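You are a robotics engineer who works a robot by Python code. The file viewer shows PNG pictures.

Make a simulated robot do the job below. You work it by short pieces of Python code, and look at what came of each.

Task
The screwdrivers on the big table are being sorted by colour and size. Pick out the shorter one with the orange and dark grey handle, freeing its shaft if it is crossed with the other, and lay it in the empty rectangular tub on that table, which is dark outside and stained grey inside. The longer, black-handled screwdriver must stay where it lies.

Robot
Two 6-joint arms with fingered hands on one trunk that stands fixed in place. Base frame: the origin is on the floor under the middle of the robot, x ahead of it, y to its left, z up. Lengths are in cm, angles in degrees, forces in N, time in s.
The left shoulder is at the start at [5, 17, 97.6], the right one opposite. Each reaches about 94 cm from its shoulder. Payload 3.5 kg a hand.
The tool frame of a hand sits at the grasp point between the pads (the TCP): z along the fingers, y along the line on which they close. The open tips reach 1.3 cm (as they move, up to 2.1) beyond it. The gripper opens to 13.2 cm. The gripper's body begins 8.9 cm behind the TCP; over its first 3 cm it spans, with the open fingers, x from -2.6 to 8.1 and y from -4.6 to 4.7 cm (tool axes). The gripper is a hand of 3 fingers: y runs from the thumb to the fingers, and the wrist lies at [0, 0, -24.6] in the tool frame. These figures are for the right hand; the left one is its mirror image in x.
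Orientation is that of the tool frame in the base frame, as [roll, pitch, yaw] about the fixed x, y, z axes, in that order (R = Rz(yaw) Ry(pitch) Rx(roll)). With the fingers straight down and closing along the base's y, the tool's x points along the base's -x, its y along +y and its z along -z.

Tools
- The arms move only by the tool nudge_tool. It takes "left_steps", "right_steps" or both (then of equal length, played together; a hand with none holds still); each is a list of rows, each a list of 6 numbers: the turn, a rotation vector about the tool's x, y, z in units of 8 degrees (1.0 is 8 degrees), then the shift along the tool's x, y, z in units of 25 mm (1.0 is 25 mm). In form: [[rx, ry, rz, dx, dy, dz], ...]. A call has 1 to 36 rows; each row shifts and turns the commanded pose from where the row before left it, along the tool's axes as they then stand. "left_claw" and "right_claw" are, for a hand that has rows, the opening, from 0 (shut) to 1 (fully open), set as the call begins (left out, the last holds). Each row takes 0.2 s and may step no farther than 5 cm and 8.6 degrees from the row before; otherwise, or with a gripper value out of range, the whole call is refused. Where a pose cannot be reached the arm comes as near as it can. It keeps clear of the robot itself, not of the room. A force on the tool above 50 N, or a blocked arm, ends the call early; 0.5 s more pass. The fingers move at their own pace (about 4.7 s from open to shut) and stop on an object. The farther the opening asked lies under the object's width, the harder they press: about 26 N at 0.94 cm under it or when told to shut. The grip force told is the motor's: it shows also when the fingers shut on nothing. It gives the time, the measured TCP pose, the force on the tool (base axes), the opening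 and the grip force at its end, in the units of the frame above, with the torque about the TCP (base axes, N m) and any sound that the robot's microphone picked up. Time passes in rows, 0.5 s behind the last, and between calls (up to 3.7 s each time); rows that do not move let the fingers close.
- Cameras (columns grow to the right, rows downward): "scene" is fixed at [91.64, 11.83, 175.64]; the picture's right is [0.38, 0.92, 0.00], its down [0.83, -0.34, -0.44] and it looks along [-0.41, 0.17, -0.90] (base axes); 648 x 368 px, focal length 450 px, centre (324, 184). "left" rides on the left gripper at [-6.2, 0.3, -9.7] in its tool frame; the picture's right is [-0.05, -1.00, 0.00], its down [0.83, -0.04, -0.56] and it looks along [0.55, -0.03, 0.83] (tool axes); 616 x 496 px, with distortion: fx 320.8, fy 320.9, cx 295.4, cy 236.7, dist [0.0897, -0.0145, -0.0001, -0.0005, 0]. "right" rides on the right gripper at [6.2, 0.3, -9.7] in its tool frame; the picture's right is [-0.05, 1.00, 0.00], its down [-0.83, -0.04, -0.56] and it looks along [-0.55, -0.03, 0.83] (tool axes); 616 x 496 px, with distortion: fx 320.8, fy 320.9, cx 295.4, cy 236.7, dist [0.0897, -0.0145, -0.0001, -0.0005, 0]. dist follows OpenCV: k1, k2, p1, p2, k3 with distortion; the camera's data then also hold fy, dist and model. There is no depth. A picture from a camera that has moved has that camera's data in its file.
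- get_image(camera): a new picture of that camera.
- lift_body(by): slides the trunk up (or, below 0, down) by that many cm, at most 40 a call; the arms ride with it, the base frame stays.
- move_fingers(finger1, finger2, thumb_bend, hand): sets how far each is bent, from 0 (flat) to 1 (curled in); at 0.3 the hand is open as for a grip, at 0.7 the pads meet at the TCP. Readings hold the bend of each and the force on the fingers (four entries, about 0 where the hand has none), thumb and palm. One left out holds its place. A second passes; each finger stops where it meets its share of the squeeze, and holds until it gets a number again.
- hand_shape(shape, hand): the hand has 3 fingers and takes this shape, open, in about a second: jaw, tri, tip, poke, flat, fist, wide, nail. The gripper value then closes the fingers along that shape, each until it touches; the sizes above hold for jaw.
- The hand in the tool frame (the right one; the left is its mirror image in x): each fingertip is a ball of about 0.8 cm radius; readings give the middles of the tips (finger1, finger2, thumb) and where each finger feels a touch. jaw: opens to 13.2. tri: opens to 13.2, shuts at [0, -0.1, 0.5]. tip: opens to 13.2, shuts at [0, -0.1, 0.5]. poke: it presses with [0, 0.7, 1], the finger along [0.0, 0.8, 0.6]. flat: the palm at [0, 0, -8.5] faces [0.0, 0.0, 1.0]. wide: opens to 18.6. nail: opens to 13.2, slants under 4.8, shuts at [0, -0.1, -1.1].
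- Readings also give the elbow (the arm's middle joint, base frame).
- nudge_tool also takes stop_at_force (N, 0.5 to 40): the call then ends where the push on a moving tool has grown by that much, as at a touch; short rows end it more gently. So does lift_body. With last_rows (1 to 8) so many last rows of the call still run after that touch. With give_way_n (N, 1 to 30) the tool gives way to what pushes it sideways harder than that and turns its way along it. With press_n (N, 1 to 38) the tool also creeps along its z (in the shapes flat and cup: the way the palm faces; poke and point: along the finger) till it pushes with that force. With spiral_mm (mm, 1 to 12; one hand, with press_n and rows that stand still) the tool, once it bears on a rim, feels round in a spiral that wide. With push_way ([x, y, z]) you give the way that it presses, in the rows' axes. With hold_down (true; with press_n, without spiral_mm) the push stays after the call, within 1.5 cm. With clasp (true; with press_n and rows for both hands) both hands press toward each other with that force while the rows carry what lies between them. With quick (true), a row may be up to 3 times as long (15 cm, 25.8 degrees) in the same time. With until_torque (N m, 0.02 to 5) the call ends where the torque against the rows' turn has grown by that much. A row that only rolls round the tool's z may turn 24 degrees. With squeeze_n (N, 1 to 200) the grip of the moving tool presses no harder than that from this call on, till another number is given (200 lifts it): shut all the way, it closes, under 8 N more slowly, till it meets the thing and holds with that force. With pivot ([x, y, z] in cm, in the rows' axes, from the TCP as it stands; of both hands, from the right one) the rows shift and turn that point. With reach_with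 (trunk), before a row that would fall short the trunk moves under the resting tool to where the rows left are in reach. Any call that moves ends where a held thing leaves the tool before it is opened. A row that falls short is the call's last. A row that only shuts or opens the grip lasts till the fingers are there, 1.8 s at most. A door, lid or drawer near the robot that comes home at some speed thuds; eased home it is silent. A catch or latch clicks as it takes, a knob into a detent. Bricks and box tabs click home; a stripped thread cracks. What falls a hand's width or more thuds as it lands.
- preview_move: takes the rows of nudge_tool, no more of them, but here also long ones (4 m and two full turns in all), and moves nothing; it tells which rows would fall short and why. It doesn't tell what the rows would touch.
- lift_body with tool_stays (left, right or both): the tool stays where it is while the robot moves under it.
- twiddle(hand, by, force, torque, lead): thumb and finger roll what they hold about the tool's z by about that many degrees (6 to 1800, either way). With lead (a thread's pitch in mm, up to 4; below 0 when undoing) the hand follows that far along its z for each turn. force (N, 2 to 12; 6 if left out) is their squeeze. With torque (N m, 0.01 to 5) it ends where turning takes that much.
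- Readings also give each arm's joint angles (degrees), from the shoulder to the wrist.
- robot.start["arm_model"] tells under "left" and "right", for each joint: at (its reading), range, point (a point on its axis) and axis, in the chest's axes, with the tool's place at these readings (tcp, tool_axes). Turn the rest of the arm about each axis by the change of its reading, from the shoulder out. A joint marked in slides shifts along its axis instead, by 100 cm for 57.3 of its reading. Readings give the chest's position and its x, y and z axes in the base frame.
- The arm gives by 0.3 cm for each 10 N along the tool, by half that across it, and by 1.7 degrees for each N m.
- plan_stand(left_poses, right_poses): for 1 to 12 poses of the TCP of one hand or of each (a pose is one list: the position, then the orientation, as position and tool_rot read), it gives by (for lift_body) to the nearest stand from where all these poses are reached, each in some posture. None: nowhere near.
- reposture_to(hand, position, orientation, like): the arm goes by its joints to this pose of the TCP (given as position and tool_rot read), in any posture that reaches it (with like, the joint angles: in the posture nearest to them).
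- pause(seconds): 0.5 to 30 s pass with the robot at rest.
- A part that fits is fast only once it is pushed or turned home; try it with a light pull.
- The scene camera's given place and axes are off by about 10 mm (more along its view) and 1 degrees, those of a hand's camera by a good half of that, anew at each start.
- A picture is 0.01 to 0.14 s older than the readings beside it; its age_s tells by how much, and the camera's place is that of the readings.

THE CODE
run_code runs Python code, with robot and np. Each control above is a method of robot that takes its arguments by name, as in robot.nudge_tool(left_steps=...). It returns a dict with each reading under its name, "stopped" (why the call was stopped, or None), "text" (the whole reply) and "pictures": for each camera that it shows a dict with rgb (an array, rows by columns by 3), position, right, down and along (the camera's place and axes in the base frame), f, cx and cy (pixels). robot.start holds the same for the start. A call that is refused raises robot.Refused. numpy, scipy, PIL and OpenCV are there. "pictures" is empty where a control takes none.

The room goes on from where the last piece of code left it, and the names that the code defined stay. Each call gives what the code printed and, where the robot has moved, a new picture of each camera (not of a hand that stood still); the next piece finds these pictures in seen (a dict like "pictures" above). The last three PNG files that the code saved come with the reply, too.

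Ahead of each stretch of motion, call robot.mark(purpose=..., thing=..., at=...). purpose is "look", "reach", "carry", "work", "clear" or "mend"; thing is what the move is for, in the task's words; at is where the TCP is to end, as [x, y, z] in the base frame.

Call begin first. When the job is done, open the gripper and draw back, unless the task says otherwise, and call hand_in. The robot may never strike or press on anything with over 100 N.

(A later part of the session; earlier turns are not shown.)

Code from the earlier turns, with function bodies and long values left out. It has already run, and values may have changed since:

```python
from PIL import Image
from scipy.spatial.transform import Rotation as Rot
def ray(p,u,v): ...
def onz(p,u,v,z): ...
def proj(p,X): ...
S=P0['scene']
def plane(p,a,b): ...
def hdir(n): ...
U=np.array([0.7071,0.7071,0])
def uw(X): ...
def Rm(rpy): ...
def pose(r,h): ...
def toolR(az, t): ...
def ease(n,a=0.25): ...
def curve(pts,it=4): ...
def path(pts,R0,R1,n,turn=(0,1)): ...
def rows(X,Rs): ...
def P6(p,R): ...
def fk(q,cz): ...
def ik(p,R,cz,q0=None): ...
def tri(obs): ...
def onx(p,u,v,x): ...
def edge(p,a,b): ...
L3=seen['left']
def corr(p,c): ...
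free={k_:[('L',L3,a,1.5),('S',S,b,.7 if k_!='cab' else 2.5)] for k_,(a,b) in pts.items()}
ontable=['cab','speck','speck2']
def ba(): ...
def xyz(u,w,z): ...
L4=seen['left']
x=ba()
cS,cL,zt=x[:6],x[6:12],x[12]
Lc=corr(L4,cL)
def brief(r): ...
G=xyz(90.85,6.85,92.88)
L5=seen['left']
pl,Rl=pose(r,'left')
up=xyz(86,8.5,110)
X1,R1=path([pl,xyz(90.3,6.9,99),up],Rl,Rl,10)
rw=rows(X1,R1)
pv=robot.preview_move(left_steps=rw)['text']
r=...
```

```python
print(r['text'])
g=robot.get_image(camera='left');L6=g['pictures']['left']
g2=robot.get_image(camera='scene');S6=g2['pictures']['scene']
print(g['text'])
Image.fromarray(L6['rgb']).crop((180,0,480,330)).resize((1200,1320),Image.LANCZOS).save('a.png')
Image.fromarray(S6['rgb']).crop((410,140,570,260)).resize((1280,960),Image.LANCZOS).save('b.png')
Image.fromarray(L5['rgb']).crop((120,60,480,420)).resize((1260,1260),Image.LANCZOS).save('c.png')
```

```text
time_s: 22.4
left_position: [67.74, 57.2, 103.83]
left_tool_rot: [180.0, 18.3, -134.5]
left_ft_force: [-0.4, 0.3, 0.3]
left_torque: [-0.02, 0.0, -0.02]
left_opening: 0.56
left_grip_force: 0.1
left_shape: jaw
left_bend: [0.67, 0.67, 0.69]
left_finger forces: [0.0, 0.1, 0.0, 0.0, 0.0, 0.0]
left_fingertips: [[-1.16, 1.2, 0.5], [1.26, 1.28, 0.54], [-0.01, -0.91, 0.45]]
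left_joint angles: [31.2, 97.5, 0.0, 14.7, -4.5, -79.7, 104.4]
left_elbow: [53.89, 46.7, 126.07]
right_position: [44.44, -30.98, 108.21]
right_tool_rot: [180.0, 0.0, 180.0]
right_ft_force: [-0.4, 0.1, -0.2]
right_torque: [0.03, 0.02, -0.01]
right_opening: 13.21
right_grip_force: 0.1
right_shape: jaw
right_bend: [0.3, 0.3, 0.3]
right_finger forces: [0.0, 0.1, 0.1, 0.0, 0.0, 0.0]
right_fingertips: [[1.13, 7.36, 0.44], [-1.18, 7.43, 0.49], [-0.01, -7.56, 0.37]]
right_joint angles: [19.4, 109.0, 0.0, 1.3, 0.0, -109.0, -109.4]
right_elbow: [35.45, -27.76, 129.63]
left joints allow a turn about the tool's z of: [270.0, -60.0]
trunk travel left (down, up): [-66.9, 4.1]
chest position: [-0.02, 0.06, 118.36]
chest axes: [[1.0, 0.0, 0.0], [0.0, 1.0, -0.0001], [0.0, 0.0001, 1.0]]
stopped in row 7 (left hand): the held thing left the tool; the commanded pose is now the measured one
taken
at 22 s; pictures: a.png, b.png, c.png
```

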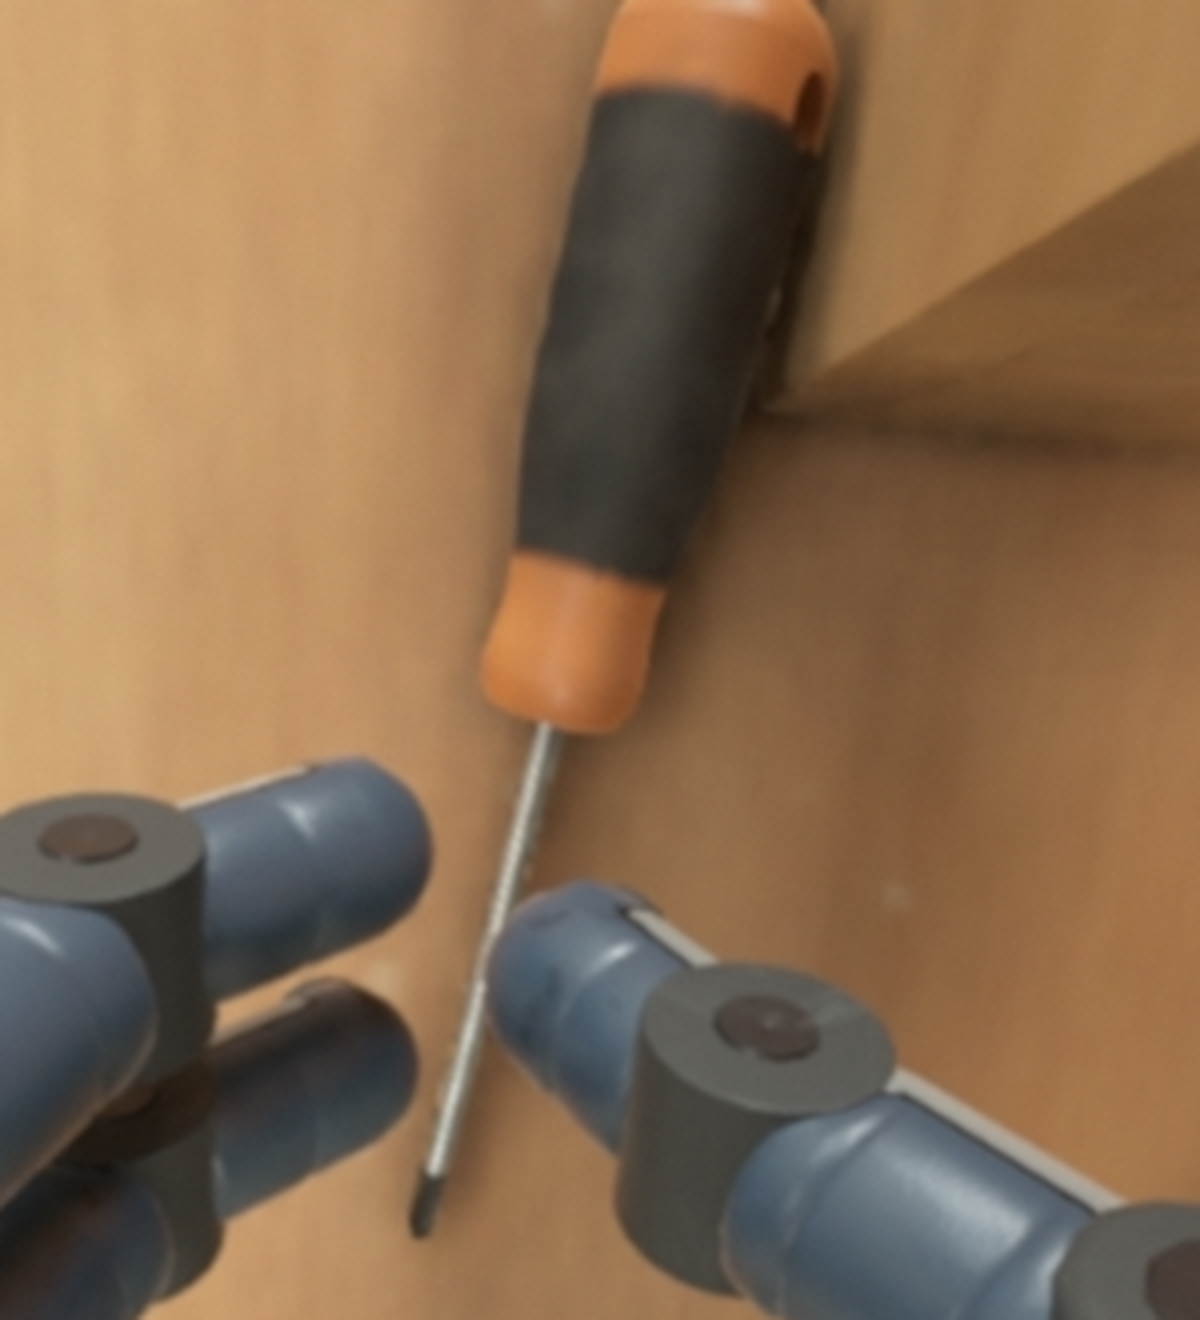

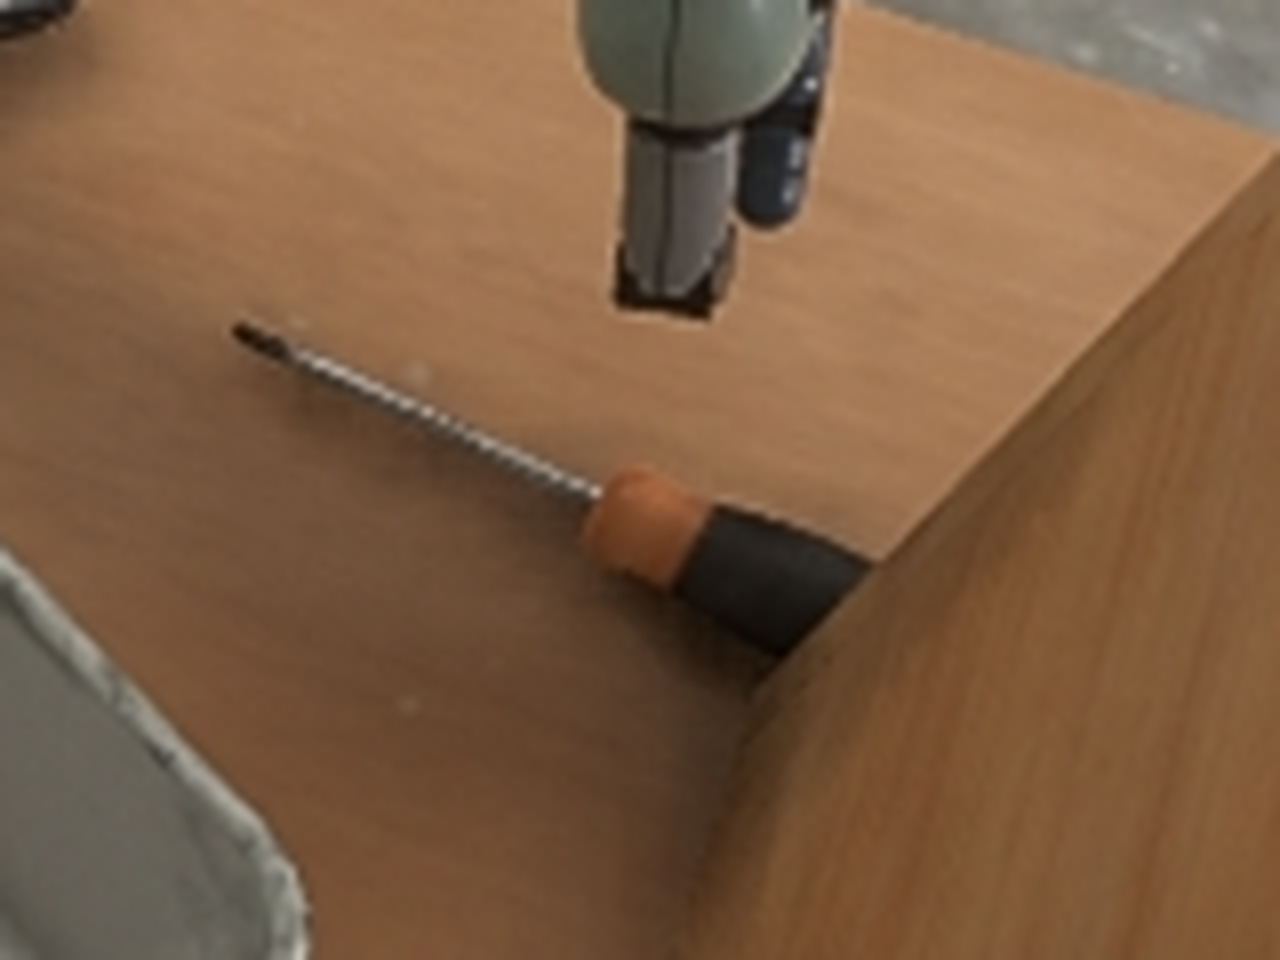

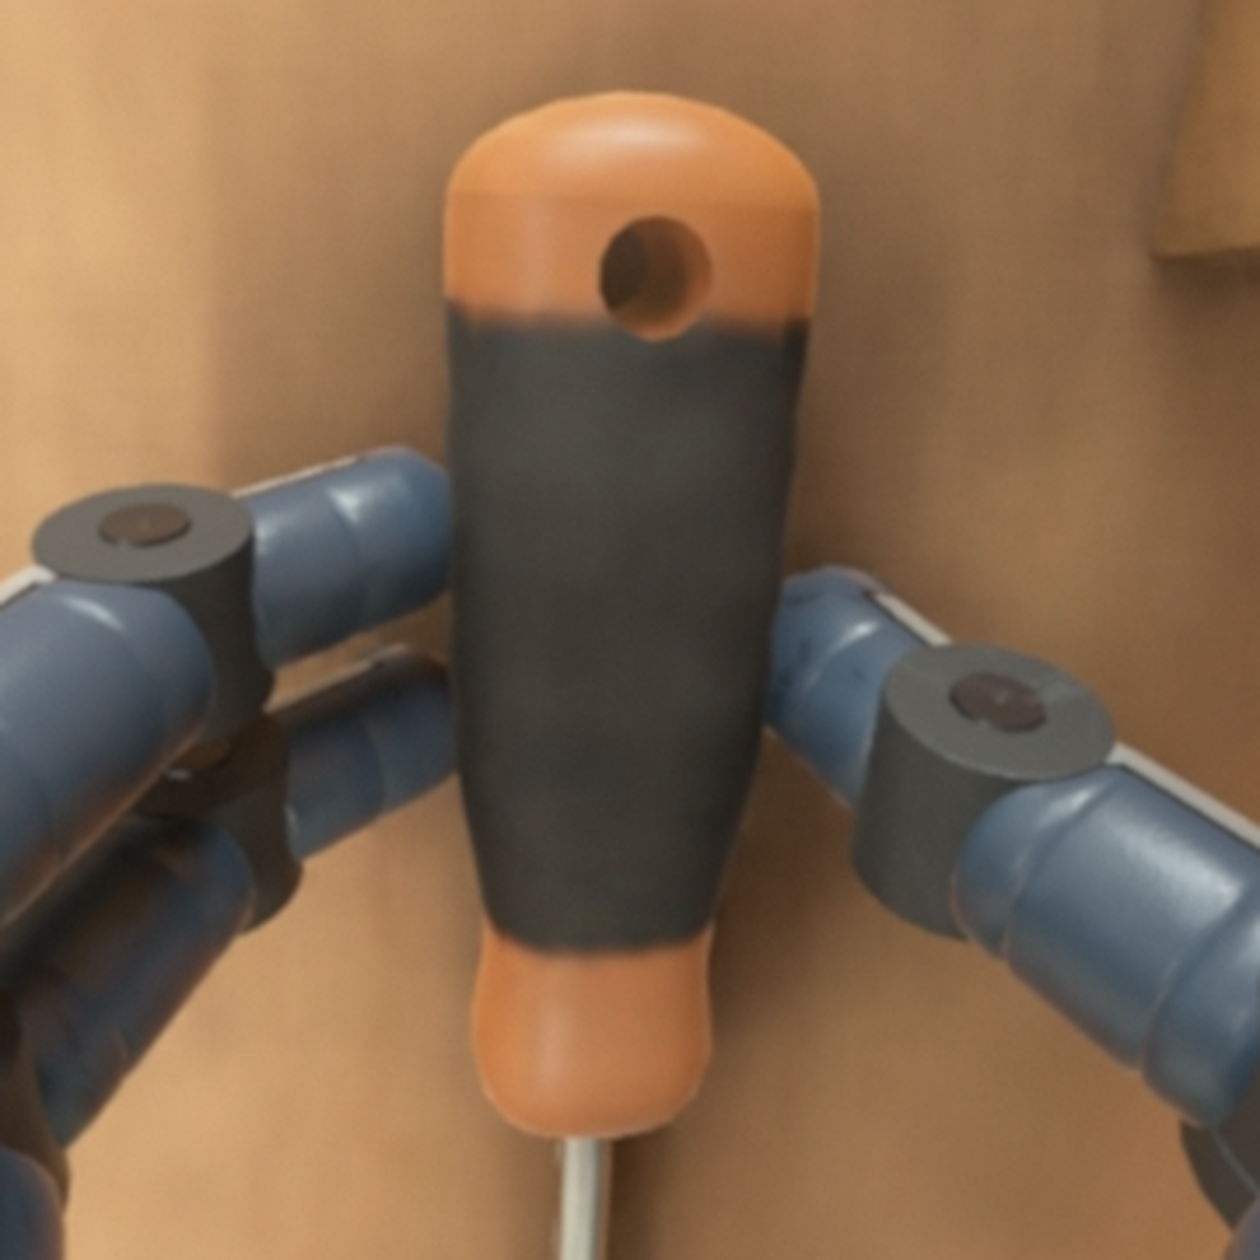

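```python
def a2(u,v): return ((u+.5)/4+180-.5,(v+.5)/4-.5)
def b2(u,v): return ((u+.5)/8+410-.5,(v+.5)/8+140-.5)
def c2(u,v): return ((u+.5)/3.5+120-.5,(v+.5)/3.5+60-.5)
free['cab']+= [('L',L5,(450,133),1.5),('L',L6,a2(758,412),2)]
free['speck']=[free['speck'][0],('S',S,b2(407,703),.7),('L',L6,a2(897,895),1.5)]
free['speck3']=[('S',S,b2(417,373),.7),('L',L6,a2(380,972),1.5),('L',L3,(268.5,221),1.5),('L',L4,(269.5,380),1.5),('L',L5,(262,433),1.5)]
ontable.append('speck3')
free['tip2']=[('S',S,b2(234,329),.7),('L',L6,a2(419,1237),1.5)]
free['neck2']=[('S',S,b2(600,496),1),('L',L6,a2(551,725),3)]
x=ba();cS,cL,zt=x[:6],x[6:12],x[12]
Lc=corr(L6,cL);Sc=corr(S,cS)
for uv in [(598,90),(825,140),(537,350),(742,410),(515,550),(668,587),(483,665),(645,695)]: print(uv,uw(onz(Lc,*a2(*uv),zt+1.6)))
print()
Lc5=corr(L5,cL)
for a,b in [((445,200),(820,210)),((447,305),(815,318)),((452,450),(792,465)),((455,600),(778,615)),((460,750),(757,760)),((470,850),(735,855)),((485,935),(712,935)),((472,1040),(713,1050))]:
    A_,B_=uw(onz(Lc5,*c2(*a),zt+1.6)),uw(onz(Lc5,*c2(*b),zt+1.6));print((A_+B_)/2,np.linalg.norm(A_-B_))
```

```text
rms 3.3779877015793933 [ 1.16  0.26  0.09 -0.08  0.94 -1.96] [ 0.42 -0.15 -0.28 -0.08 -0.63  0.31] [91.21 36.22 -9.7  45.24] 0.16884619019227942
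tip [58.22 48.58 91.71] [75.52  6.82 91.71]
neck [65.44 55.69 92.66] [85.65  6.89 92.66]
hole [71.86 61.86 94.28] [94.55  7.07 94.28]
cab [75.76 58.72 91.2 ] [95.09 12.05 91.2 ]
btip [48.22 31.2  92.69] [56.16 12.03 92.69]
bneck [49.32 42.42 93.01] [64.87  4.88 93.01]
speck [72.5  50.53 91.19] [86.99 15.53 91.19]
speck2 [49.55 28.93 91.18] [55.5  14.58 91.18]
led [20.64 -4.69 26.43] [11.28 17.91 26.43]
680 [ 15.47 -20.69  80.26] [-3.69 25.57 80.26]
speck3 [61.84 53.58 91.3 ] [81.61  5.85 91.3 ]
tip2 [61.41 51.52 91.52] [79.86  6.99 91.52]
neck2 [69.74 57.43 92.54] [89.93  8.7  92.54]
(598, 90) [98.98  8.65 92.81]
(825, 140) [98.54 12.   92.81]
(537, 350) [95.62  8.04 92.81]
(742, 410) [94.97 11.27 92.81]
(515, 550) [92.75  7.92 92.81]
(668, 587) [92.33 10.42 92.81]
(483, 665) [90.95  7.53 92.81]
(645, 695) [90.62 10.23 92.81]

[95.17  6.57 92.81] 3.342083136055162
[94.27  6.62 92.81] 3.373956653307263
[92.95  6.62 92.81] 3.23817945343122
[91.47  6.66 92.81] 3.1936182938578135
[89.91  6.67 92.81] 3.039103561331617
[88.82  6.67 92.81] 2.7709113319413547
[87.87  6.68 92.81] 2.416288226413133
[86.54  6.7  92.81] 2.627912619151091
at 22 s; pictures: none, as the robot has not moved
```

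```python
free['speck3']=[('S',S,b2(417,373),.7),('L',L6,a2(380,972),1.5)]
free['speck4']=[('L',L3,(268.5,221),1.5),('L',L4,(269.5,380),1.5),('L',L5,(262,433),1.5)]
ontable.append('speck4')
x=ba();cS,cL,zt=x[:6],x[6:12],x[12]
names=list(free);pt=lambda n:x[16+3*names.index(n):19+3*names.index(n)]
Lc=corr(L6,cL);Sc=corr(S,cS)
cab=pt('cab');print('cab edge',(proj(Lc,[cab+[0,0,h] for h in (0,5,9,12)])-[180,0])*4)
ax=pt('neck2')-pt('tip2');ax/=np.linalg.norm(ax);print(np.degrees(np.arctan2(ax[1],ax[0])),np.degrees(np.arcsin(ax[2])))
waist=(onz(Lc,*a2(515,550),zt+1.35)+onz(Lc,*a2(668,587),zt+1.35))/2;print(waist,uw(waist),uw(pt('neck2')+2.2*ax))
for t in (21,22,23,24):
    RG=toolR(38,t);G=waist-RG.apply([0,0,.45])-0.1*ax;G[2]=92.85
    print(t,G,ik(G,RG,118.36),[uw(G+RG.apply(c)) for c in ([-8.1,-1.5,-11],[-8.1,-1.5,-9],[-1.2,-6,-4],[-2.6,-4.7,-9])])
```

```text
rms 0.5911438571457349 [ 1.12  0.32  0.12 -0.17  0.92 -2.01] [ 0.44 -0.08 -0.29 -0.1  -0.62  0.31] [91.04 36.22 -9.84 45.19] 0.16098694545607506
tip [58.26 48.59 91.72] [75.55  6.84 91.72]
neck [65.47 55.69 92.64] [85.68  6.91 92.64]
hole [71.87 61.86 94.23] [94.56  7.07 94.23]
cab [75.82 58.69 91.04] [95.11 12.11 91.04]
btip [48.27 31.2  92.7 ] [56.19 12.07 92.7 ]
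bneck [49.38 42.42 93.04] [64.91  4.92 93.04]
speck [72.54 50.5  91.04] [87.01 15.58 91.04]
speck2 [49.53 28.89 91.05] [55.45 14.6  91.05]
led [20.64 -4.76 26.42] [11.23 17.96 26.42]
680 [ 15.61 -20.64  80.35] [-3.56 25.63 80.35]
speck3 [64.36 55.84 91.01] [84.99  6.03 91.01]
tip2 [61.46 51.52 91.54] [79.89  7.02 91.54]
neck2 [69.78 57.44 92.51] [89.96  8.73 92.51]
speck4 [61.63 53.44 91.07] [81.36  5.79 91.07]
cab edge [[ 767.85  417.55]
 [ 861.85  363.76]
 [ 988.84  290.66]
 [1150.72  196.94]]
35.39178087913055 5.428630999710727
[71.97 58.92 92.39] [92.55  9.22 92.39] [92.12  9.09 92.72]
21 [71.76 58.77 92.85] [ 31.27  87.89   0.    16.05  -2.62 -67.04  97.3 ] [array([ 95.7 ,  11.12, 106.02]), array([ 96.42,  11.2 , 104.16]), array([91.25, 15.1 , 97.01]), array([ 90.93,  13.75, 102.18])]
22 [71.75 58.76 92.85] [ 31.23  87.75  -0.    15.83  -2.78 -65.91  97.4 ] [array([ 95.47,  11.09, 106.08]), array([ 96.21,  11.18, 104.23]), array([91.17, 15.09, 97.01]), array([ 90.76,  13.73, 102.17])]
23 [71.75 58.76 92.85] [ 31.19  87.6   -0.    15.6   -2.94 -64.77  97.52] [array([ 95.23,  11.06, 106.14]), array([ 96.01,  11.15, 104.3 ]), array([91.09, 15.08, 97.  ]), array([ 90.59,  13.71, 102.15])]
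24 [71.74 58.75 92.85] [ 31.15  87.44   0.    15.38  -3.11 -63.63  97.63] [array([ 94.99,  11.03, 106.19]), array([ 95.8 ,  11.13, 104.37]), array([91.02, 15.07, 96.99]), array([ 90.42,  13.69, 102.13])]
at 22 s; pictures: none, as the robot has not moved
```

```python
RG=toolR(39,23)
G=xyz(92.15,9.1,92.7)
pl,Rl=pose(r,'left')
near=xyz(91.8,9.0,96.6)
X1,R1=path([pl,xyz(91,8.7,100),near],Rl,RG,8)
rw=rows(X1,R1);X2,R2=path([near,G],RG,RG,4)
pv=robot.preview_move(left_steps=rw+rows(X2,R2))['text'];print(pv)
if pv.startswith('every'):
    robot.mark(purpose="mend",thing="shorter screwdriver with the orange and dark grey handle",at=G.tolist())
    r=robot.nudge_tool(left_steps=rw,left_claw=0.36);brief(r)
```

```text
every row is in reach
left fingertips at the last pose, as now bent (base frame): [[71.9, 60.5, 92.6], [70.1, 59.1, 91.7], [72.3, 58.1, 92.3]]
{'stopped': None, 'time_s': 24.6, 'left_position': [71.27, 58.6, 96.39], 'left_tool_rot': [-179.8, 22.9, -140.8], 'left_ft_force': [0.4, 0.0, -0.2], 'left_torque': [-0.03, 0.04, 0.02], 'left_opening': 4.66, 'left_grip_force': 0.1, 'left_shape': 'jaw', 'left_bend': [0.56, 0.56, 0.56], 'left_finger forces': [0.0, 0.0, 0.0, 0.1, 0.1, 0.1], 'left_fingertips': [[-1.22, 3.23, 0.51], [1.16, 3.21, 0.47], [0.01, -3.34, 0.41]], 'left_joint angles': [31.2, 90.7, 0.0, 15.3, -3.0, -68.0, 98.4], 'left_elbow': [55.36, 47.62, 119.12], "left joints allow a turn about the tool's z of": [270.0, -70.0]}
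at 25 s; pictures: scene, left
```

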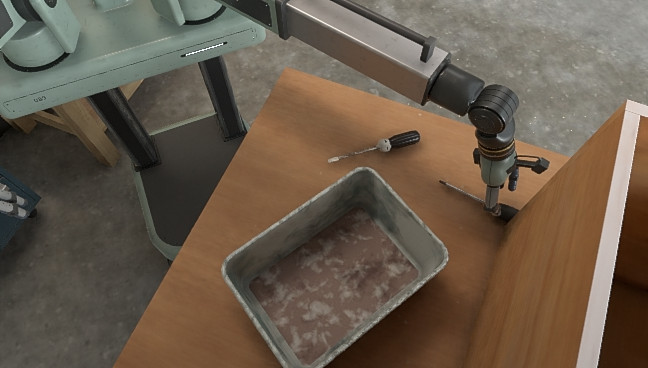

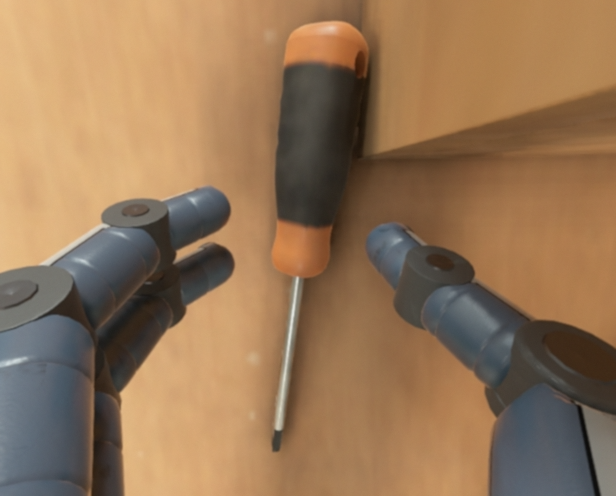

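```python
L7=seen['left']
for n,uv in {'tip2':(275.5,450),'speck3':(253,358),'speck4':(252,414)}.items(): free[n].append(('L',L7,uv,1.5))
x=ba();cS,cL,zt=x[:6],x[6:12],x[12]
Lc=corr(L7,cL)
for a,b in [((283,67),(366,78)),((275,170),(350,178)),((277,220),(333,227)),((276,232),(330,238)),((272,255),(329,260)),((296,277),(298,277))]:
    A_,B_=uw(onz(Lc,*a,zt+1.45)),uw(onz(Lc,*b,zt+1.45));print((A_+B_)/2,np.linalg.norm(A_-B_))
pl,Rl=pose(r,'left');print(uw(pl),[uw(t) for t in G+Rl.apply(np.array(r['left_fingertips']))])
```

```text
rms 0.6198533306510883 [ 1.13  0.3   0.11 -0.13  0.92 -2.  ] [ 0.41 -0.08 -0.28 -0.1  -0.63  0.32] [91.09 36.21 -9.79 45.21] 0.15244796521045295
tip [58.25 48.58 91.72] [75.54  6.83 91.72]
neck [65.46 55.69 92.67] [85.66  6.91 92.67]
hole [71.86 61.86 94.25] [94.55  7.07 94.25]
cab [75.8  58.69 91.08] [95.1  12.1  91.08]
btip [48.26 31.2  92.71] [56.19 12.06 92.71]
bneck [49.37 42.42 93.04] [64.9   4.92 93.04]
speck [72.53 50.51 91.08] [87.   15.57 91.08]
speck2 [49.54 28.9  91.09] [55.46 14.59 91.09]
led [20.6  -4.76 26.41] [11.2  17.94 26.41]
680 [ 15.58 -20.65  80.35] [-3.58 25.62 80.35]
speck3 [64.27 55.69 91.09] [84.82  6.07 91.09]
tip2 [61.46 51.49 91.75] [79.87  7.05 91.75]
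neck2 [69.77 57.43 92.54] [89.95  8.72 92.54]
speck4 [61.67 53.47 91.1 ] [81.42  5.8  91.1 ]
[98.52 10.3  92.54] 3.515705792542708
[94.42  9.63 92.54] 3.3995245974295045
[92.2   9.19 92.54] 2.624154380047995
[91.66  9.07 92.54] 2.542752364651948
[90.59  8.9  92.54] 2.7105960184845492
[89.64  8.68 92.54] 0.0956689907774697
[91.83  8.96 96.39] [array([93.79,  6.02, 92.69]), array([91.6 ,  5.82, 91.81]), array([91.96, 12.44, 92.33])]
at 25 s; pictures: none, as the robot has not moved
```

```python
G=xyz(91.9,9.05,92.45)
X1,R1=path([pl,G],Rl,Rl,10)
robot.mark(purpose="mend",thing="shorter screwdriver with the orange and dark grey handle",at=G.tolist())
r=robot.nudge_tool(left_steps=rows(X1,R1),stop_at_force=2.5);brief(r)
```

```text
{'stopped': "stopped in row 10 (left hand): the force on the tool changed by as much as was asked; the commanded pose now lies on the row's line, as far along as the tool got", 'time_s': 27.4, 'left_position': [71.35, 58.58, 92.88], 'left_tool_rot': [-179.7, 22.9, -140.8], 'left_ft_force': [0.1, -1.2, 1.6], 'left_torque': [0.01, 0.04, 0.0], 'left_opening': 4.66, 'left_grip_force': 0.1, 'left_shape': 'jaw', 'left_bend': [0.56, 0.56, 0.56], 'left_finger forces': [0.0, 1.0, 0.0, 0.0, 0.1, 0.0], 'left_fingertips': [[-1.22, 3.23, 0.51], [1.2, 3.1, 0.51], [0.01, -3.34, 0.41]], 'left_touch': [None, [1.58, 3.08, 1.4], None], 'left_joint angles': [31.2, 87.8, 0.0, 15.4, -3.2, -65.2, 98.7], 'left_elbow': [55.28, 47.08, 116.15], "left joints allow a turn about the tool's z of": [270.0, -70.0]}
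at 27 s; pictures: scene, left
```

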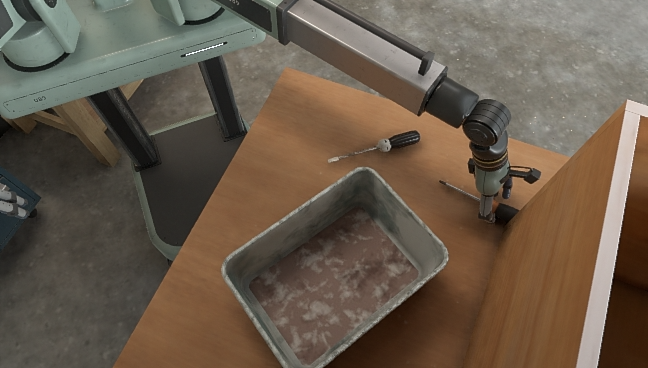

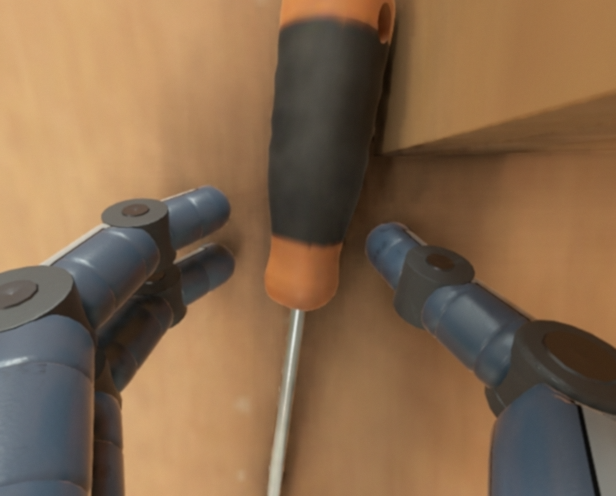

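```python
r=robot.nudge_tool(left_steps=[[0]*6],left_claw=0.0,squeeze_n=10);brief(r)
```

```text
{'stopped': None, 'time_s': 29.3, 'left_position': [71.37, 58.54, 92.85], 'left_tool_rot': [-179.7, 22.9, -140.7], 'left_ft_force': [0.1, 1.0, 0.6], 'left_mean force': [-0.17, 0.64, 1.35], 'left_torque': [0.02, 0.0, 0.03], 'left_opening': 2.29, 'left_grip_force': 7.2, 'left_shape': 'jaw', 'left_bend': [0.64, 0.66, 0.62], 'left_finger forces': [4.2, 3.1, 0.1, 0.0, 5.8, 0.0], 'left_fingertips': [[-1.19, 1.76, 0.5], [1.19, 1.63, 0.51], [-0.03, -2.21, 0.3]], 'left_touch': [[-1.2, 1.21, 0.73], [1.12, 1.0, 0.3], [0.05, -1.46, 0.56]], 'left_joint angles': [31.1, 87.8, 0.0, 15.4, -3.2, -65.1, 98.8], 'left_elbow': [55.44, 47.62, 115.93], "left joints allow a turn about the tool's z of": [270.0, -70.0]}
at 29 s; pictures: scene, left
```

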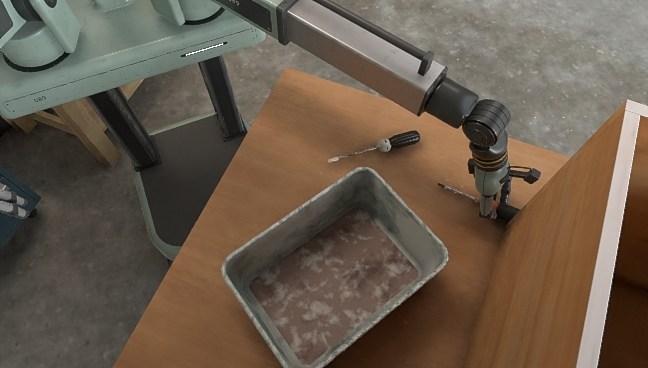

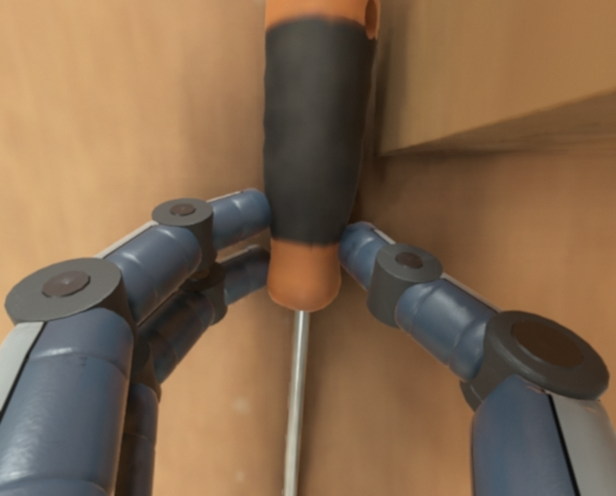

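```python
L8=seen['left']
pl,Rl=pose(r,'left')
D=pl-10*U+np.array([0,0,0.15])
X1,R1=path([pl,pl-1.5*U+[0,0,.15],D],Rl,Rl,13)
rw=rows(X1,R1)
pv=robot.preview_move(left_steps=rw)['text'];print(pv)
if pv.startswith('every'):
    robot.mark(purpose="mend",thing="shorter screwdriver with the orange and dark grey handle",at=D.tolist())
    r=robot.nudge_tool(left_steps=rw);brief(r)
```

```text
every row is in reach
left fingertips at the last pose, as now bent (base frame): [[64.2, 53.7, 93.0], [62.6, 52.2, 92.1], [65.8, 49.9, 92.6]]
{'stopped': None, 'time_s': 32.3, 'left_position': [64.26, 51.39, 92.94], 'left_tool_rot': [-179.6, 22.9, -140.7], 'left_ft_force': [0.1, 0.3, 0.2], 'left_torque': [0.01, -0.01, 0.02], 'left_opening': 2.31, 'left_grip_force': 7.1, 'left_shape': 'jaw', 'left_bend': [0.65, 0.66, 0.62], 'left_finger forces': [3.3, 2.6, 0.1, 0.0, 5.3, 0.0], 'left_fingertips': [[-1.19, 1.65, 0.5], [1.23, 1.52, 0.5], [-0.03, -2.21, 0.3]], 'left_touch': [[-1.14, 1.22, 0.66], [1.06, 1.03, 0.23], [-0.08, -1.55, 0.79]], 'left_joint angles': [28.8, 87.5, 0.0, 9.8, -4.1, -64.9, 101.3], 'left_elbow': [47.72, 40.56, 116.26], "left joints allow a turn about the tool's z of": [270.0, -70.0]}
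at 32 s; pictures: scene, left
```

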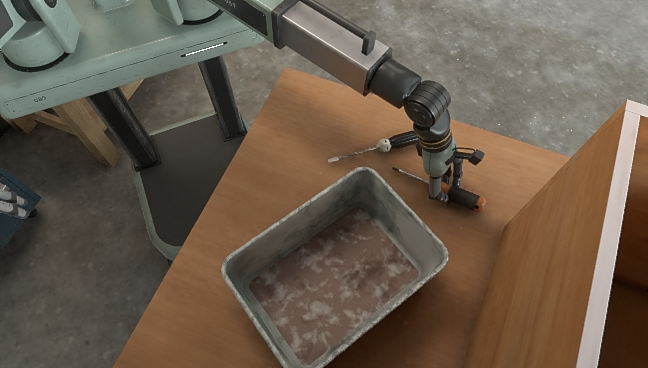

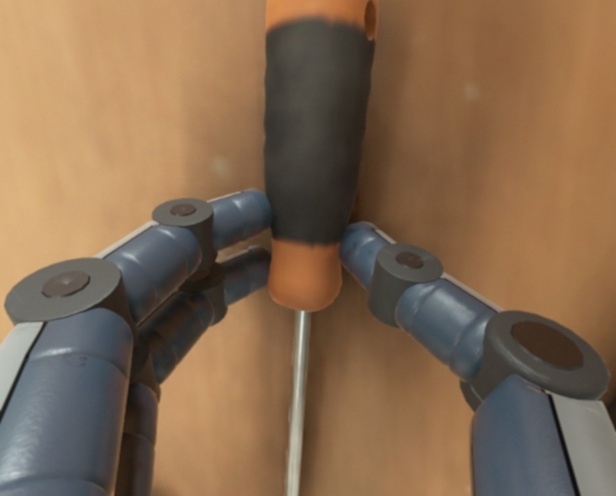

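```python
pl,Rl=pose(r,'left')
Lc=corr(seen['left'],cL)
c1=(onz(Lc,265,30,92.65)+onz(Lc,375,40,92.65))/2; c0=(onz(Lc,270,238,92.4)+onz(Lc,341,244,92.4))/2
d=c1-c0;d[2]=0;d/=np.linalg.norm(d);az=np.degrees(np.arctan2(d[1],d[0]));print(c0,c1,az)
RG=toolR(az,6)*Rot.from_euler('x',-2,degrees=True)
G=c0+3.0*d;G[2]=92.3
print(G,ik(G,RG,118.36))
mid=G.copy();mid[2]=93.35
X1,R1=path([pl,pl+d*1+[0,0,.35],mid,G],Rl,RG,12,turn=(0,.75))
rw=[[0]*6]*2+rows(X1,R1)
pv=robot.preview_move(left_steps=rw)['text'];print(pv)
if pv.startswith('every') and abs(az-39)<4:
    robot.mark(purpose="mend",thing="shorter screwdriver with the orange and dark grey handle",at=G.tolist())
    r=robot.nudge_tool(left_steps=rw,left_claw=0.37,stop_at_force=3);brief(r)
```

```text
[64.48 51.39 92.4 ] [69.63 55.51 92.65] 38.62528625175575
[66.82 53.26 92.3 ] [ 29.38  88.64   0.    15.63  -2.96 -83.05  99.56]
every row is in reach
left fingertips at the last pose, as now bent (base frame): [[66.8, 55.5, 92.1], [65.0, 53.9, 91.8], [68.3, 51.7, 91.9]]
{'stopped': None, 'time_s': 36.0, 'left_position': [66.97, 53.5, 92.52], 'left_tool_rot': [178.0, 6.1, -141.5], 'left_ft_force': [1.0, 0.6, 3.3], 'left_torque': [-0.09, -0.07, 0.0], 'left_opening': 4.9, 'left_grip_force': 0.0, 'left_shape': 'jaw', 'left_bend': [0.55, 0.55, 0.55], 'left_finger forces': [0.0, 0.0, 0.0, 0.0, 3.0, 0.0], 'left_fingertips': [[-1.21, 3.18, 0.59], [1.24, 3.18, 0.52], [0.01, -3.33, 0.4]], 'left_touch': [None, None, [0.5, -3.85, 1.44]], 'left_joint angles': [29.4, 88.9, 0.0, 15.6, -3.1, -83.2, 99.5], 'left_elbow': [56.41, 46.04, 117.09], "left joints allow a turn about the tool's z of": [270.0, -70.0]}
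at 36 s; pictures: scene, left
```

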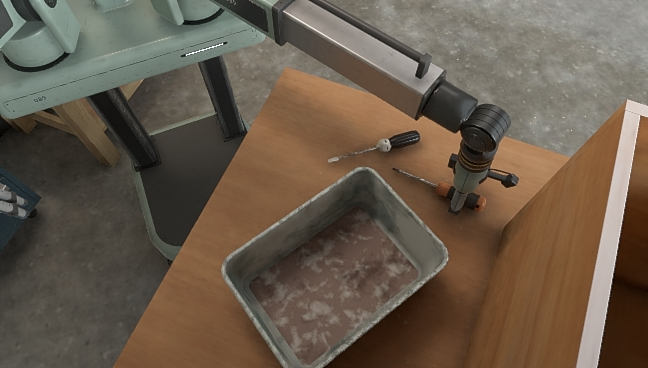

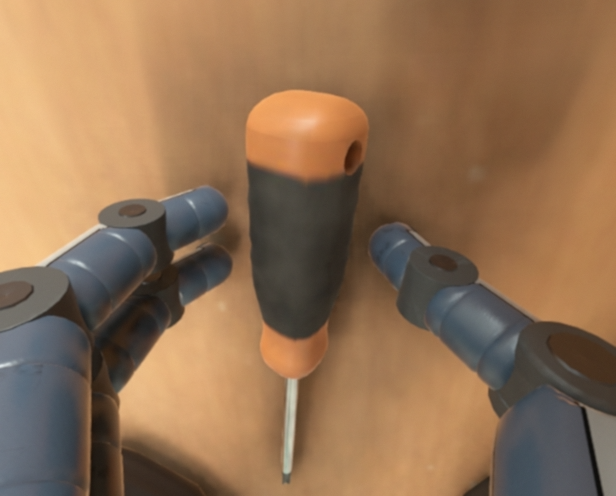

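```python
r=robot.nudge_tool(left_steps=[[0]*6],left_claw=0.0,squeeze_n=12);brief(r)
```

```text
{'stopped': None, 'time_s': 37.8, 'left_position': [66.85, 53.33, 92.55], 'left_tool_rot': [178.0, 6.1, -141.5], 'left_ft_force': [0.4, -0.7, 3.1], 'left_mean force': [0.96, -0.9, 3.85], 'left_torque': [-0.06, -0.06, 0.03], 'left_opening': 2.7, 'left_grip_force': 11.7, 'left_shape': 'jaw', 'left_bend': [0.64, 0.64, 0.61], 'left_finger forces': [4.3, 4.7, 0.1, 0.0, 12.0, 0.0], 'left_fingertips': [[-1.22, 1.94, 0.4], [1.15, 1.84, 0.52], [0.01, -2.33, 0.43]], 'left_touch': [[-1.17, 1.36, 0.22], [1.07, 1.26, 0.19], [0.08, -1.88, 0.44]], 'left_joint angles': [29.4, 88.9, 0.0, 15.6, -2.9, -83.1, 99.4], 'left_elbow': [56.67, 46.02, 117.13], "left joints allow a turn about the tool's z of": [270.0, -70.0]}
at 38 s; pictures: scene, left
```

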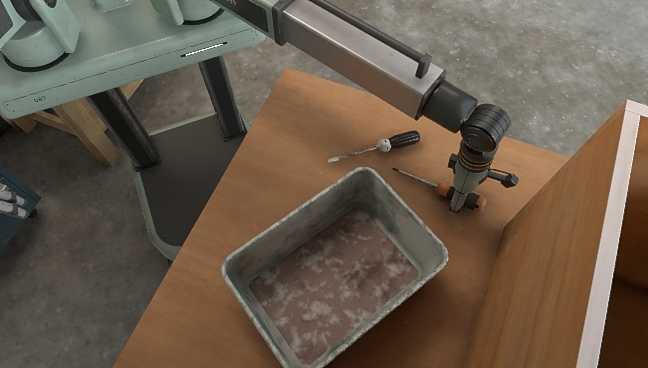

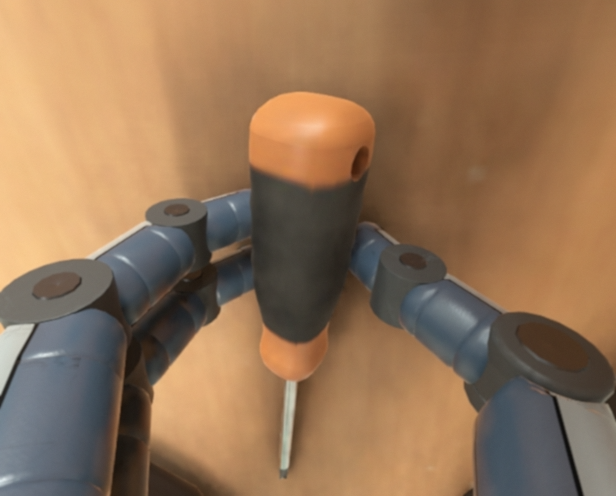

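```python
L9=seen['left'];pg,Rg=pose(r,'left')
up=pg+[0,0,4]
X1,R1=path([pg,up],Rg,Rg,7)
robot.mark(purpose="carry",thing="shorter screwdriver with the orange and dark grey handle",at=up.tolist())
r=robot.nudge_tool(left_steps=rows(X1,R1));brief(r)
```

```text
{'stopped': None, 'time_s': 39.8, 'left_position': [66.89, 53.37, 96.29], 'left_tool_rot': [177.7, 6.3, -141.6], 'left_ft_force': [0.4, 0.4, -1.0], 'left_torque': [0.01, -0.07, -0.01], 'left_opening': 2.63, 'left_grip_force': 11.6, 'left_shape': 'jaw', 'left_bend': [0.64, 0.64, 0.61], 'left_finger forces': [4.5, 5.3, 0.1, 0.0, 10.3, 0.0], 'left_fingertips': [[-1.22, 1.94, 0.4], [1.15, 1.84, 0.52], [0.06, -2.17, 0.37]], 'left_touch': [[-1.1, 1.42, 0.28], [1.11, 1.3, 0.21], [-0.02, -1.59, 0.25]], 'left_joint angles': [29.3, 92.1, 0.0, 15.6, -3.1, -86.3, 99.3], 'left_elbow': [56.62, 45.89, 120.74], "left joints allow a turn about the tool's z of": [270.0, -70.0]}
at 40 s; pictures: scene, left
```

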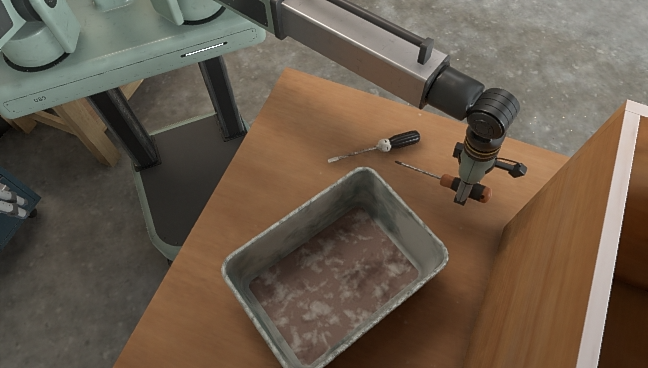

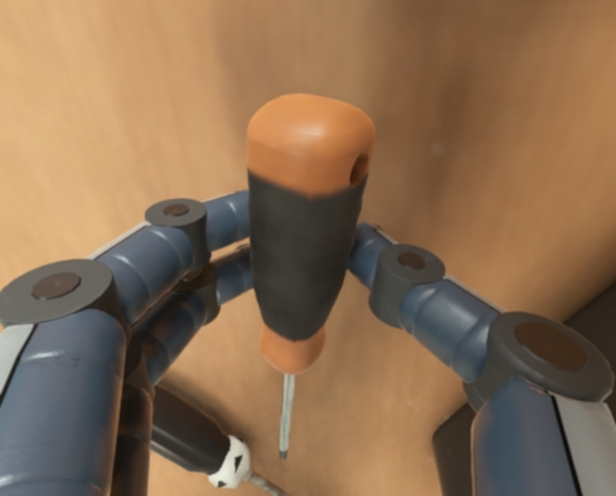

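```python
L10=seen['left']
pl,Rl=pose(r,'left')
T,e=tri([(corr(L10,cL),(283,459)),(corr(seen['scene'],cS),(395,161.5))]);print('tip',T,Rl.inv().apply(T-pl),e)
RT=Rot.from_euler('z',80-38.4,degrees=True)*Rl
over=np.array([71.6,27.3,108.5])
X1,R1=path([pl,[65.3,52.2,107],[64.8,49,113],[69.7,31,113],over],Rl,RT,22,turn=(.2,.9))
print(np.array([ik(X1[i],R1[i],118.36)[[3,5,6]] for i in range(0,23,2)]).T)
rw=rows(X1,R1)
pv=robot.preview_move(left_steps=rw)['text'];print(pv)
if pv.startswith('every'):
    robot.mark(purpose="carry",thing="shorter screwdriver with the orange and dark grey handle",at=over.tolist())
    r=robot.nudge_tool(left_steps=rw);brief(r)
```

```text
tip [54.8  43.86 94.49] [15.48  0.06  0.1 ] [0.03, 0.03]
[[  15.64   15.54   15.34   15.2    15.17   15.     14.84   14.85   15.03
    15.33   15.46   15.51]
 [ -86.07  -87.1   -89.9   -93.67  -97.82 -100.95 -102.63 -103.81 -104.68
  -104.82 -103.22 -102.5 ]
 [  99.26   99.23   99.13  100.51  107.79  116.95  127.26  137.73  148.23
   158.43  161.54  162.31]]
every row is in reach
left fingertips at the last pose, as now bent (base frame): [[69.9, 28.8, 108.4], [69.6, 26.4, 108.0], [73.8, 26.9, 108.1]]
{'stopped': None, 'time_s': 44.7, 'left_position': [71.59, 27.26, 108.59], 'left_tool_rot': [177.6, 6.4, -100.0], 'left_ft_force': [-0.9, 0.6, -0.7], 'left_torque': [0.01, -0.02, 0.0], 'left_opening': 2.63, 'left_grip_force': 11.7, 'left_shape': 'jaw', 'left_bend': [0.64, 0.64, 0.61], 'left_finger forces': [4.0, 5.7, 0.1, 0.0, 10.3, 0.0], 'left_fingertips': [[-1.22, 1.94, 0.4], [1.15, 1.84, 0.52], [0.06, -2.17, 0.37]], 'left_touch': [[-1.04, 1.35, 0.19], [1.07, 1.34, 0.18], [0.04, -1.56, 0.21]], 'left_joint angles': [6.3, 102.3, 0.0, 15.6, -6.9, -102.8, 162.4], 'left_elbow': [62.49, 22.82, 130.8], "left joints allow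 a turn about the tool's z of": [330.0, -10.0]}
at 45 s; pictures: scene, left
```

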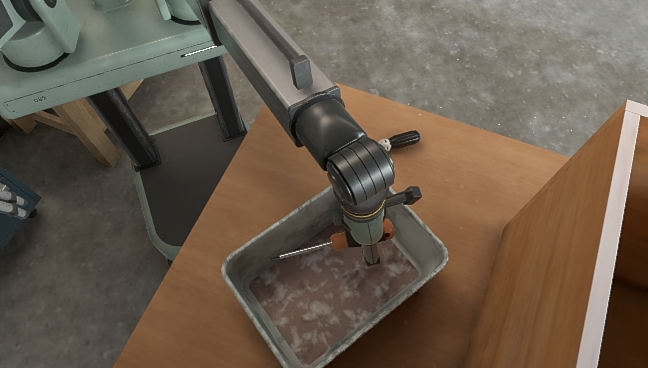

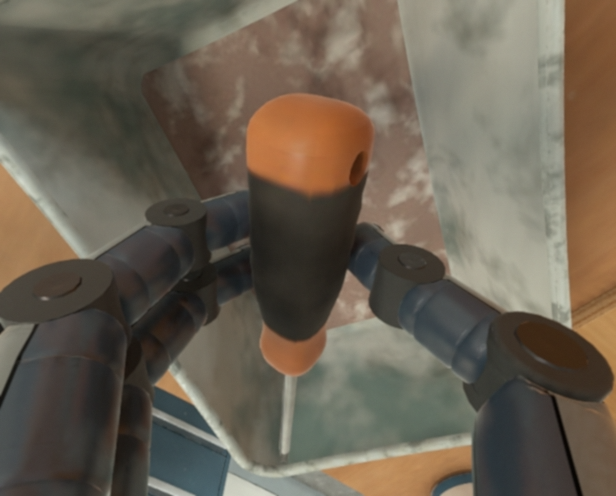

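```python
L11=seen['left'];Lc=corr(L11,cL);Sc=corr(S,cS)
print(tri([(Lc,(143,77)),(Sc,(361,207))]),tri([(Lc,(252,472)),(Sc,(223,268))]))
pl,Rl=pose(r,'left')
T,e=tri([(Lc,(284,459)),(Sc,(270,259.5))]);Tt=Rl.inv().apply(T-pl);print('tip',T,Tt,e)
A=np.array([np.cos(np.radians(104.2)),np.sin(np.radians(104.2)),0]);Bv=np.array([A[1],-A[0],0]);C=np.array([72.6,22.4,0])
ab=lambda X:np.array([(X-C)@A,(X-C)@Bv,X[2]])
print([ab(onz(Lc,*uv,91.5)) for uv in [(143,77),(295,0),(398,0),(445,260),(195,190),(340,327)]])
print([ab(onz(Lc,*uv,104)) for uv in [(540,0),(552,310),(0,150),(235,450),(400,445)]])
Gp=np.array([72.4,27.4,93]);print([ab(Gp+Rl.apply(c)) for c in (Tt,[-5.3,0,0],[0,-6.3,-5],[2.3,6.3,-5],[-8.1,-1.5,-10])],ik(Gp,Rl,118.36))
```

```text
(array([60.63, 33.38, 92.15]), [0.14, 0.14]) (array([ 65.63,   4.21, 102.91]), [0.47, 0.47])
tip [ 69.04  11.98 106.59] [15.62 -0.16  0.26] [0.01, 0.01]
[array([13.75, -9.33, 91.5 ]), array([14.05,  2.81, 91.5 ]), array([11.57,  9.07, 91.5 ]), array([-9.38,  8.99, 91.5 ]), array([  4.82, -10.06,  91.5 ]), array([-14.22,  -2.68,  91.5 ])]
[array([  9.  ,  10.31, 104.  ]), array([ -5.03,  10.37, 104.  ]), array([ 11.55, -11.21, 104.  ]), array([-11.43, -10.91, 104.  ]), array([-14.17,   0.49, 104.  ])]
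[array([-9.3 , -5.19, 91.  ]), array([ 9.7 ,  3.19, 93.59]), array([ 1.75,  6.75, 97.7 ]), array([ 4.77, -5.69, 97.97]), array([ 10.44,   5.63, 103.77])] [  6.31  89.19   0.    15.11  -6.82 -89.7  163.89]
at 45 s; pictures: none, as the robot has not moved
```

```python
RP=toolR(80,3.5)*Rot.from_euler('x',-1.5,degrees=True)
low=np.array([72.3,27.3,95.3]);end=np.array([72.3,27.3,92.3])
X1,R1=path([pl,[72.3,27.3,102],low],Rl,RP,9)
X2,R2=path([low,end],RP,RP,10)
pv=robot.preview_move(left_steps=rows(X1,R1)+rows(X2,R2))['text'];print(pv)
if pv.startswith('every'):
    robot.mark(purpose="carry",thing="shorter screwdriver with the orange and dark grey handle",at=[72.3,27.3,93.0])
    r=robot.nudge_tool(left_steps=rows(X1,R1));brief(r)
    if r['stopped'] is None:
        r=robot.nudge_tool(left_steps=rows(X2,R2),stop_at_force=2.5);brief(r)
```

```text
every row is in reach
left fingertips at the last pose, as now bent (base frame): [[70.6, 28.8, 92.0], [70.3, 26.4, 91.8], [74.5, 26.9, 91.9]]
{'stopped': None, 'time_s': 46.9, 'left_position': [72.39, 27.41, 95.23], 'left_tool_rot': [178.6, 3.5, -99.9], 'left_ft_force': [-0.3, 0.1, -0.6], 'left_torque': [0.01, 0.01, 0.01], 'left_opening': 2.58, 'left_grip_force': 11.8, 'left_shape': 'jaw', 'left_bend': [0.64, 0.64, 0.61], 'left_finger forces': [3.8, 5.4, 0.1, 0.0, 9.3, 0.1], 'left_fingertips': [[-1.22, 1.94, 0.4], [1.15, 1.84, 0.52], [-0.02, -2.31, 0.4]], 'left_touch': [[-1.1, 1.29, 0.09], [1.06, 1.33, 0.13], [-0.03, -1.67, 0.21]], 'left_joint angles': [7.3, 91.3, 0.0, 15.0, -3.8, -91.5, 162.7], 'left_elbow': [62.81, 24.54, 119.86], "left joints allow a turn about the tool's z of": [330.0, -10.0]}
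{'stopped': "stopped in row 10 (left hand): the force on the tool changed by as much as was asked; the commanded pose now lies on the row's line, as far along as the tool got", 'time_s': 49.4, 'left_position': [72.34, 27.22, 92.97], 'left_tool_rot': [178.7, 3.5, -99.9], 'left_ft_force': [-0.6, -0.6, 0.3], 'left_torque': [0.02, -0.01, 0.03], 'left_opening': 2.58, 'left_grip_force': 11.7, 'left_shape': 'jaw', 'left_bend': [0.64, 0.64, 0.61], 'left_finger forces': [3.9, 5.6, 0.1, 0.0, 10.6, 0.0], 'left_fingertips': [[-1.22, 1.94, 0.4], [1.15, 1.84, 0.52], [-0.02, -2.31, 0.4]], 'left_touch': [[-1.1, 1.39, 0.26], [1.08, 1.31, 0.28], [0.08, -1.75, 0.25]], 'left_joint angles': [7.3, 89.3, 0.0, 15.0, -3.7, -89.4, 162.8], 'left_elbow': [62.69, 24.44, 117.85], "left joints allow a turn about the tool's z of": [330.0, -10.0]}
at 49 s; pictures: scene, left
```

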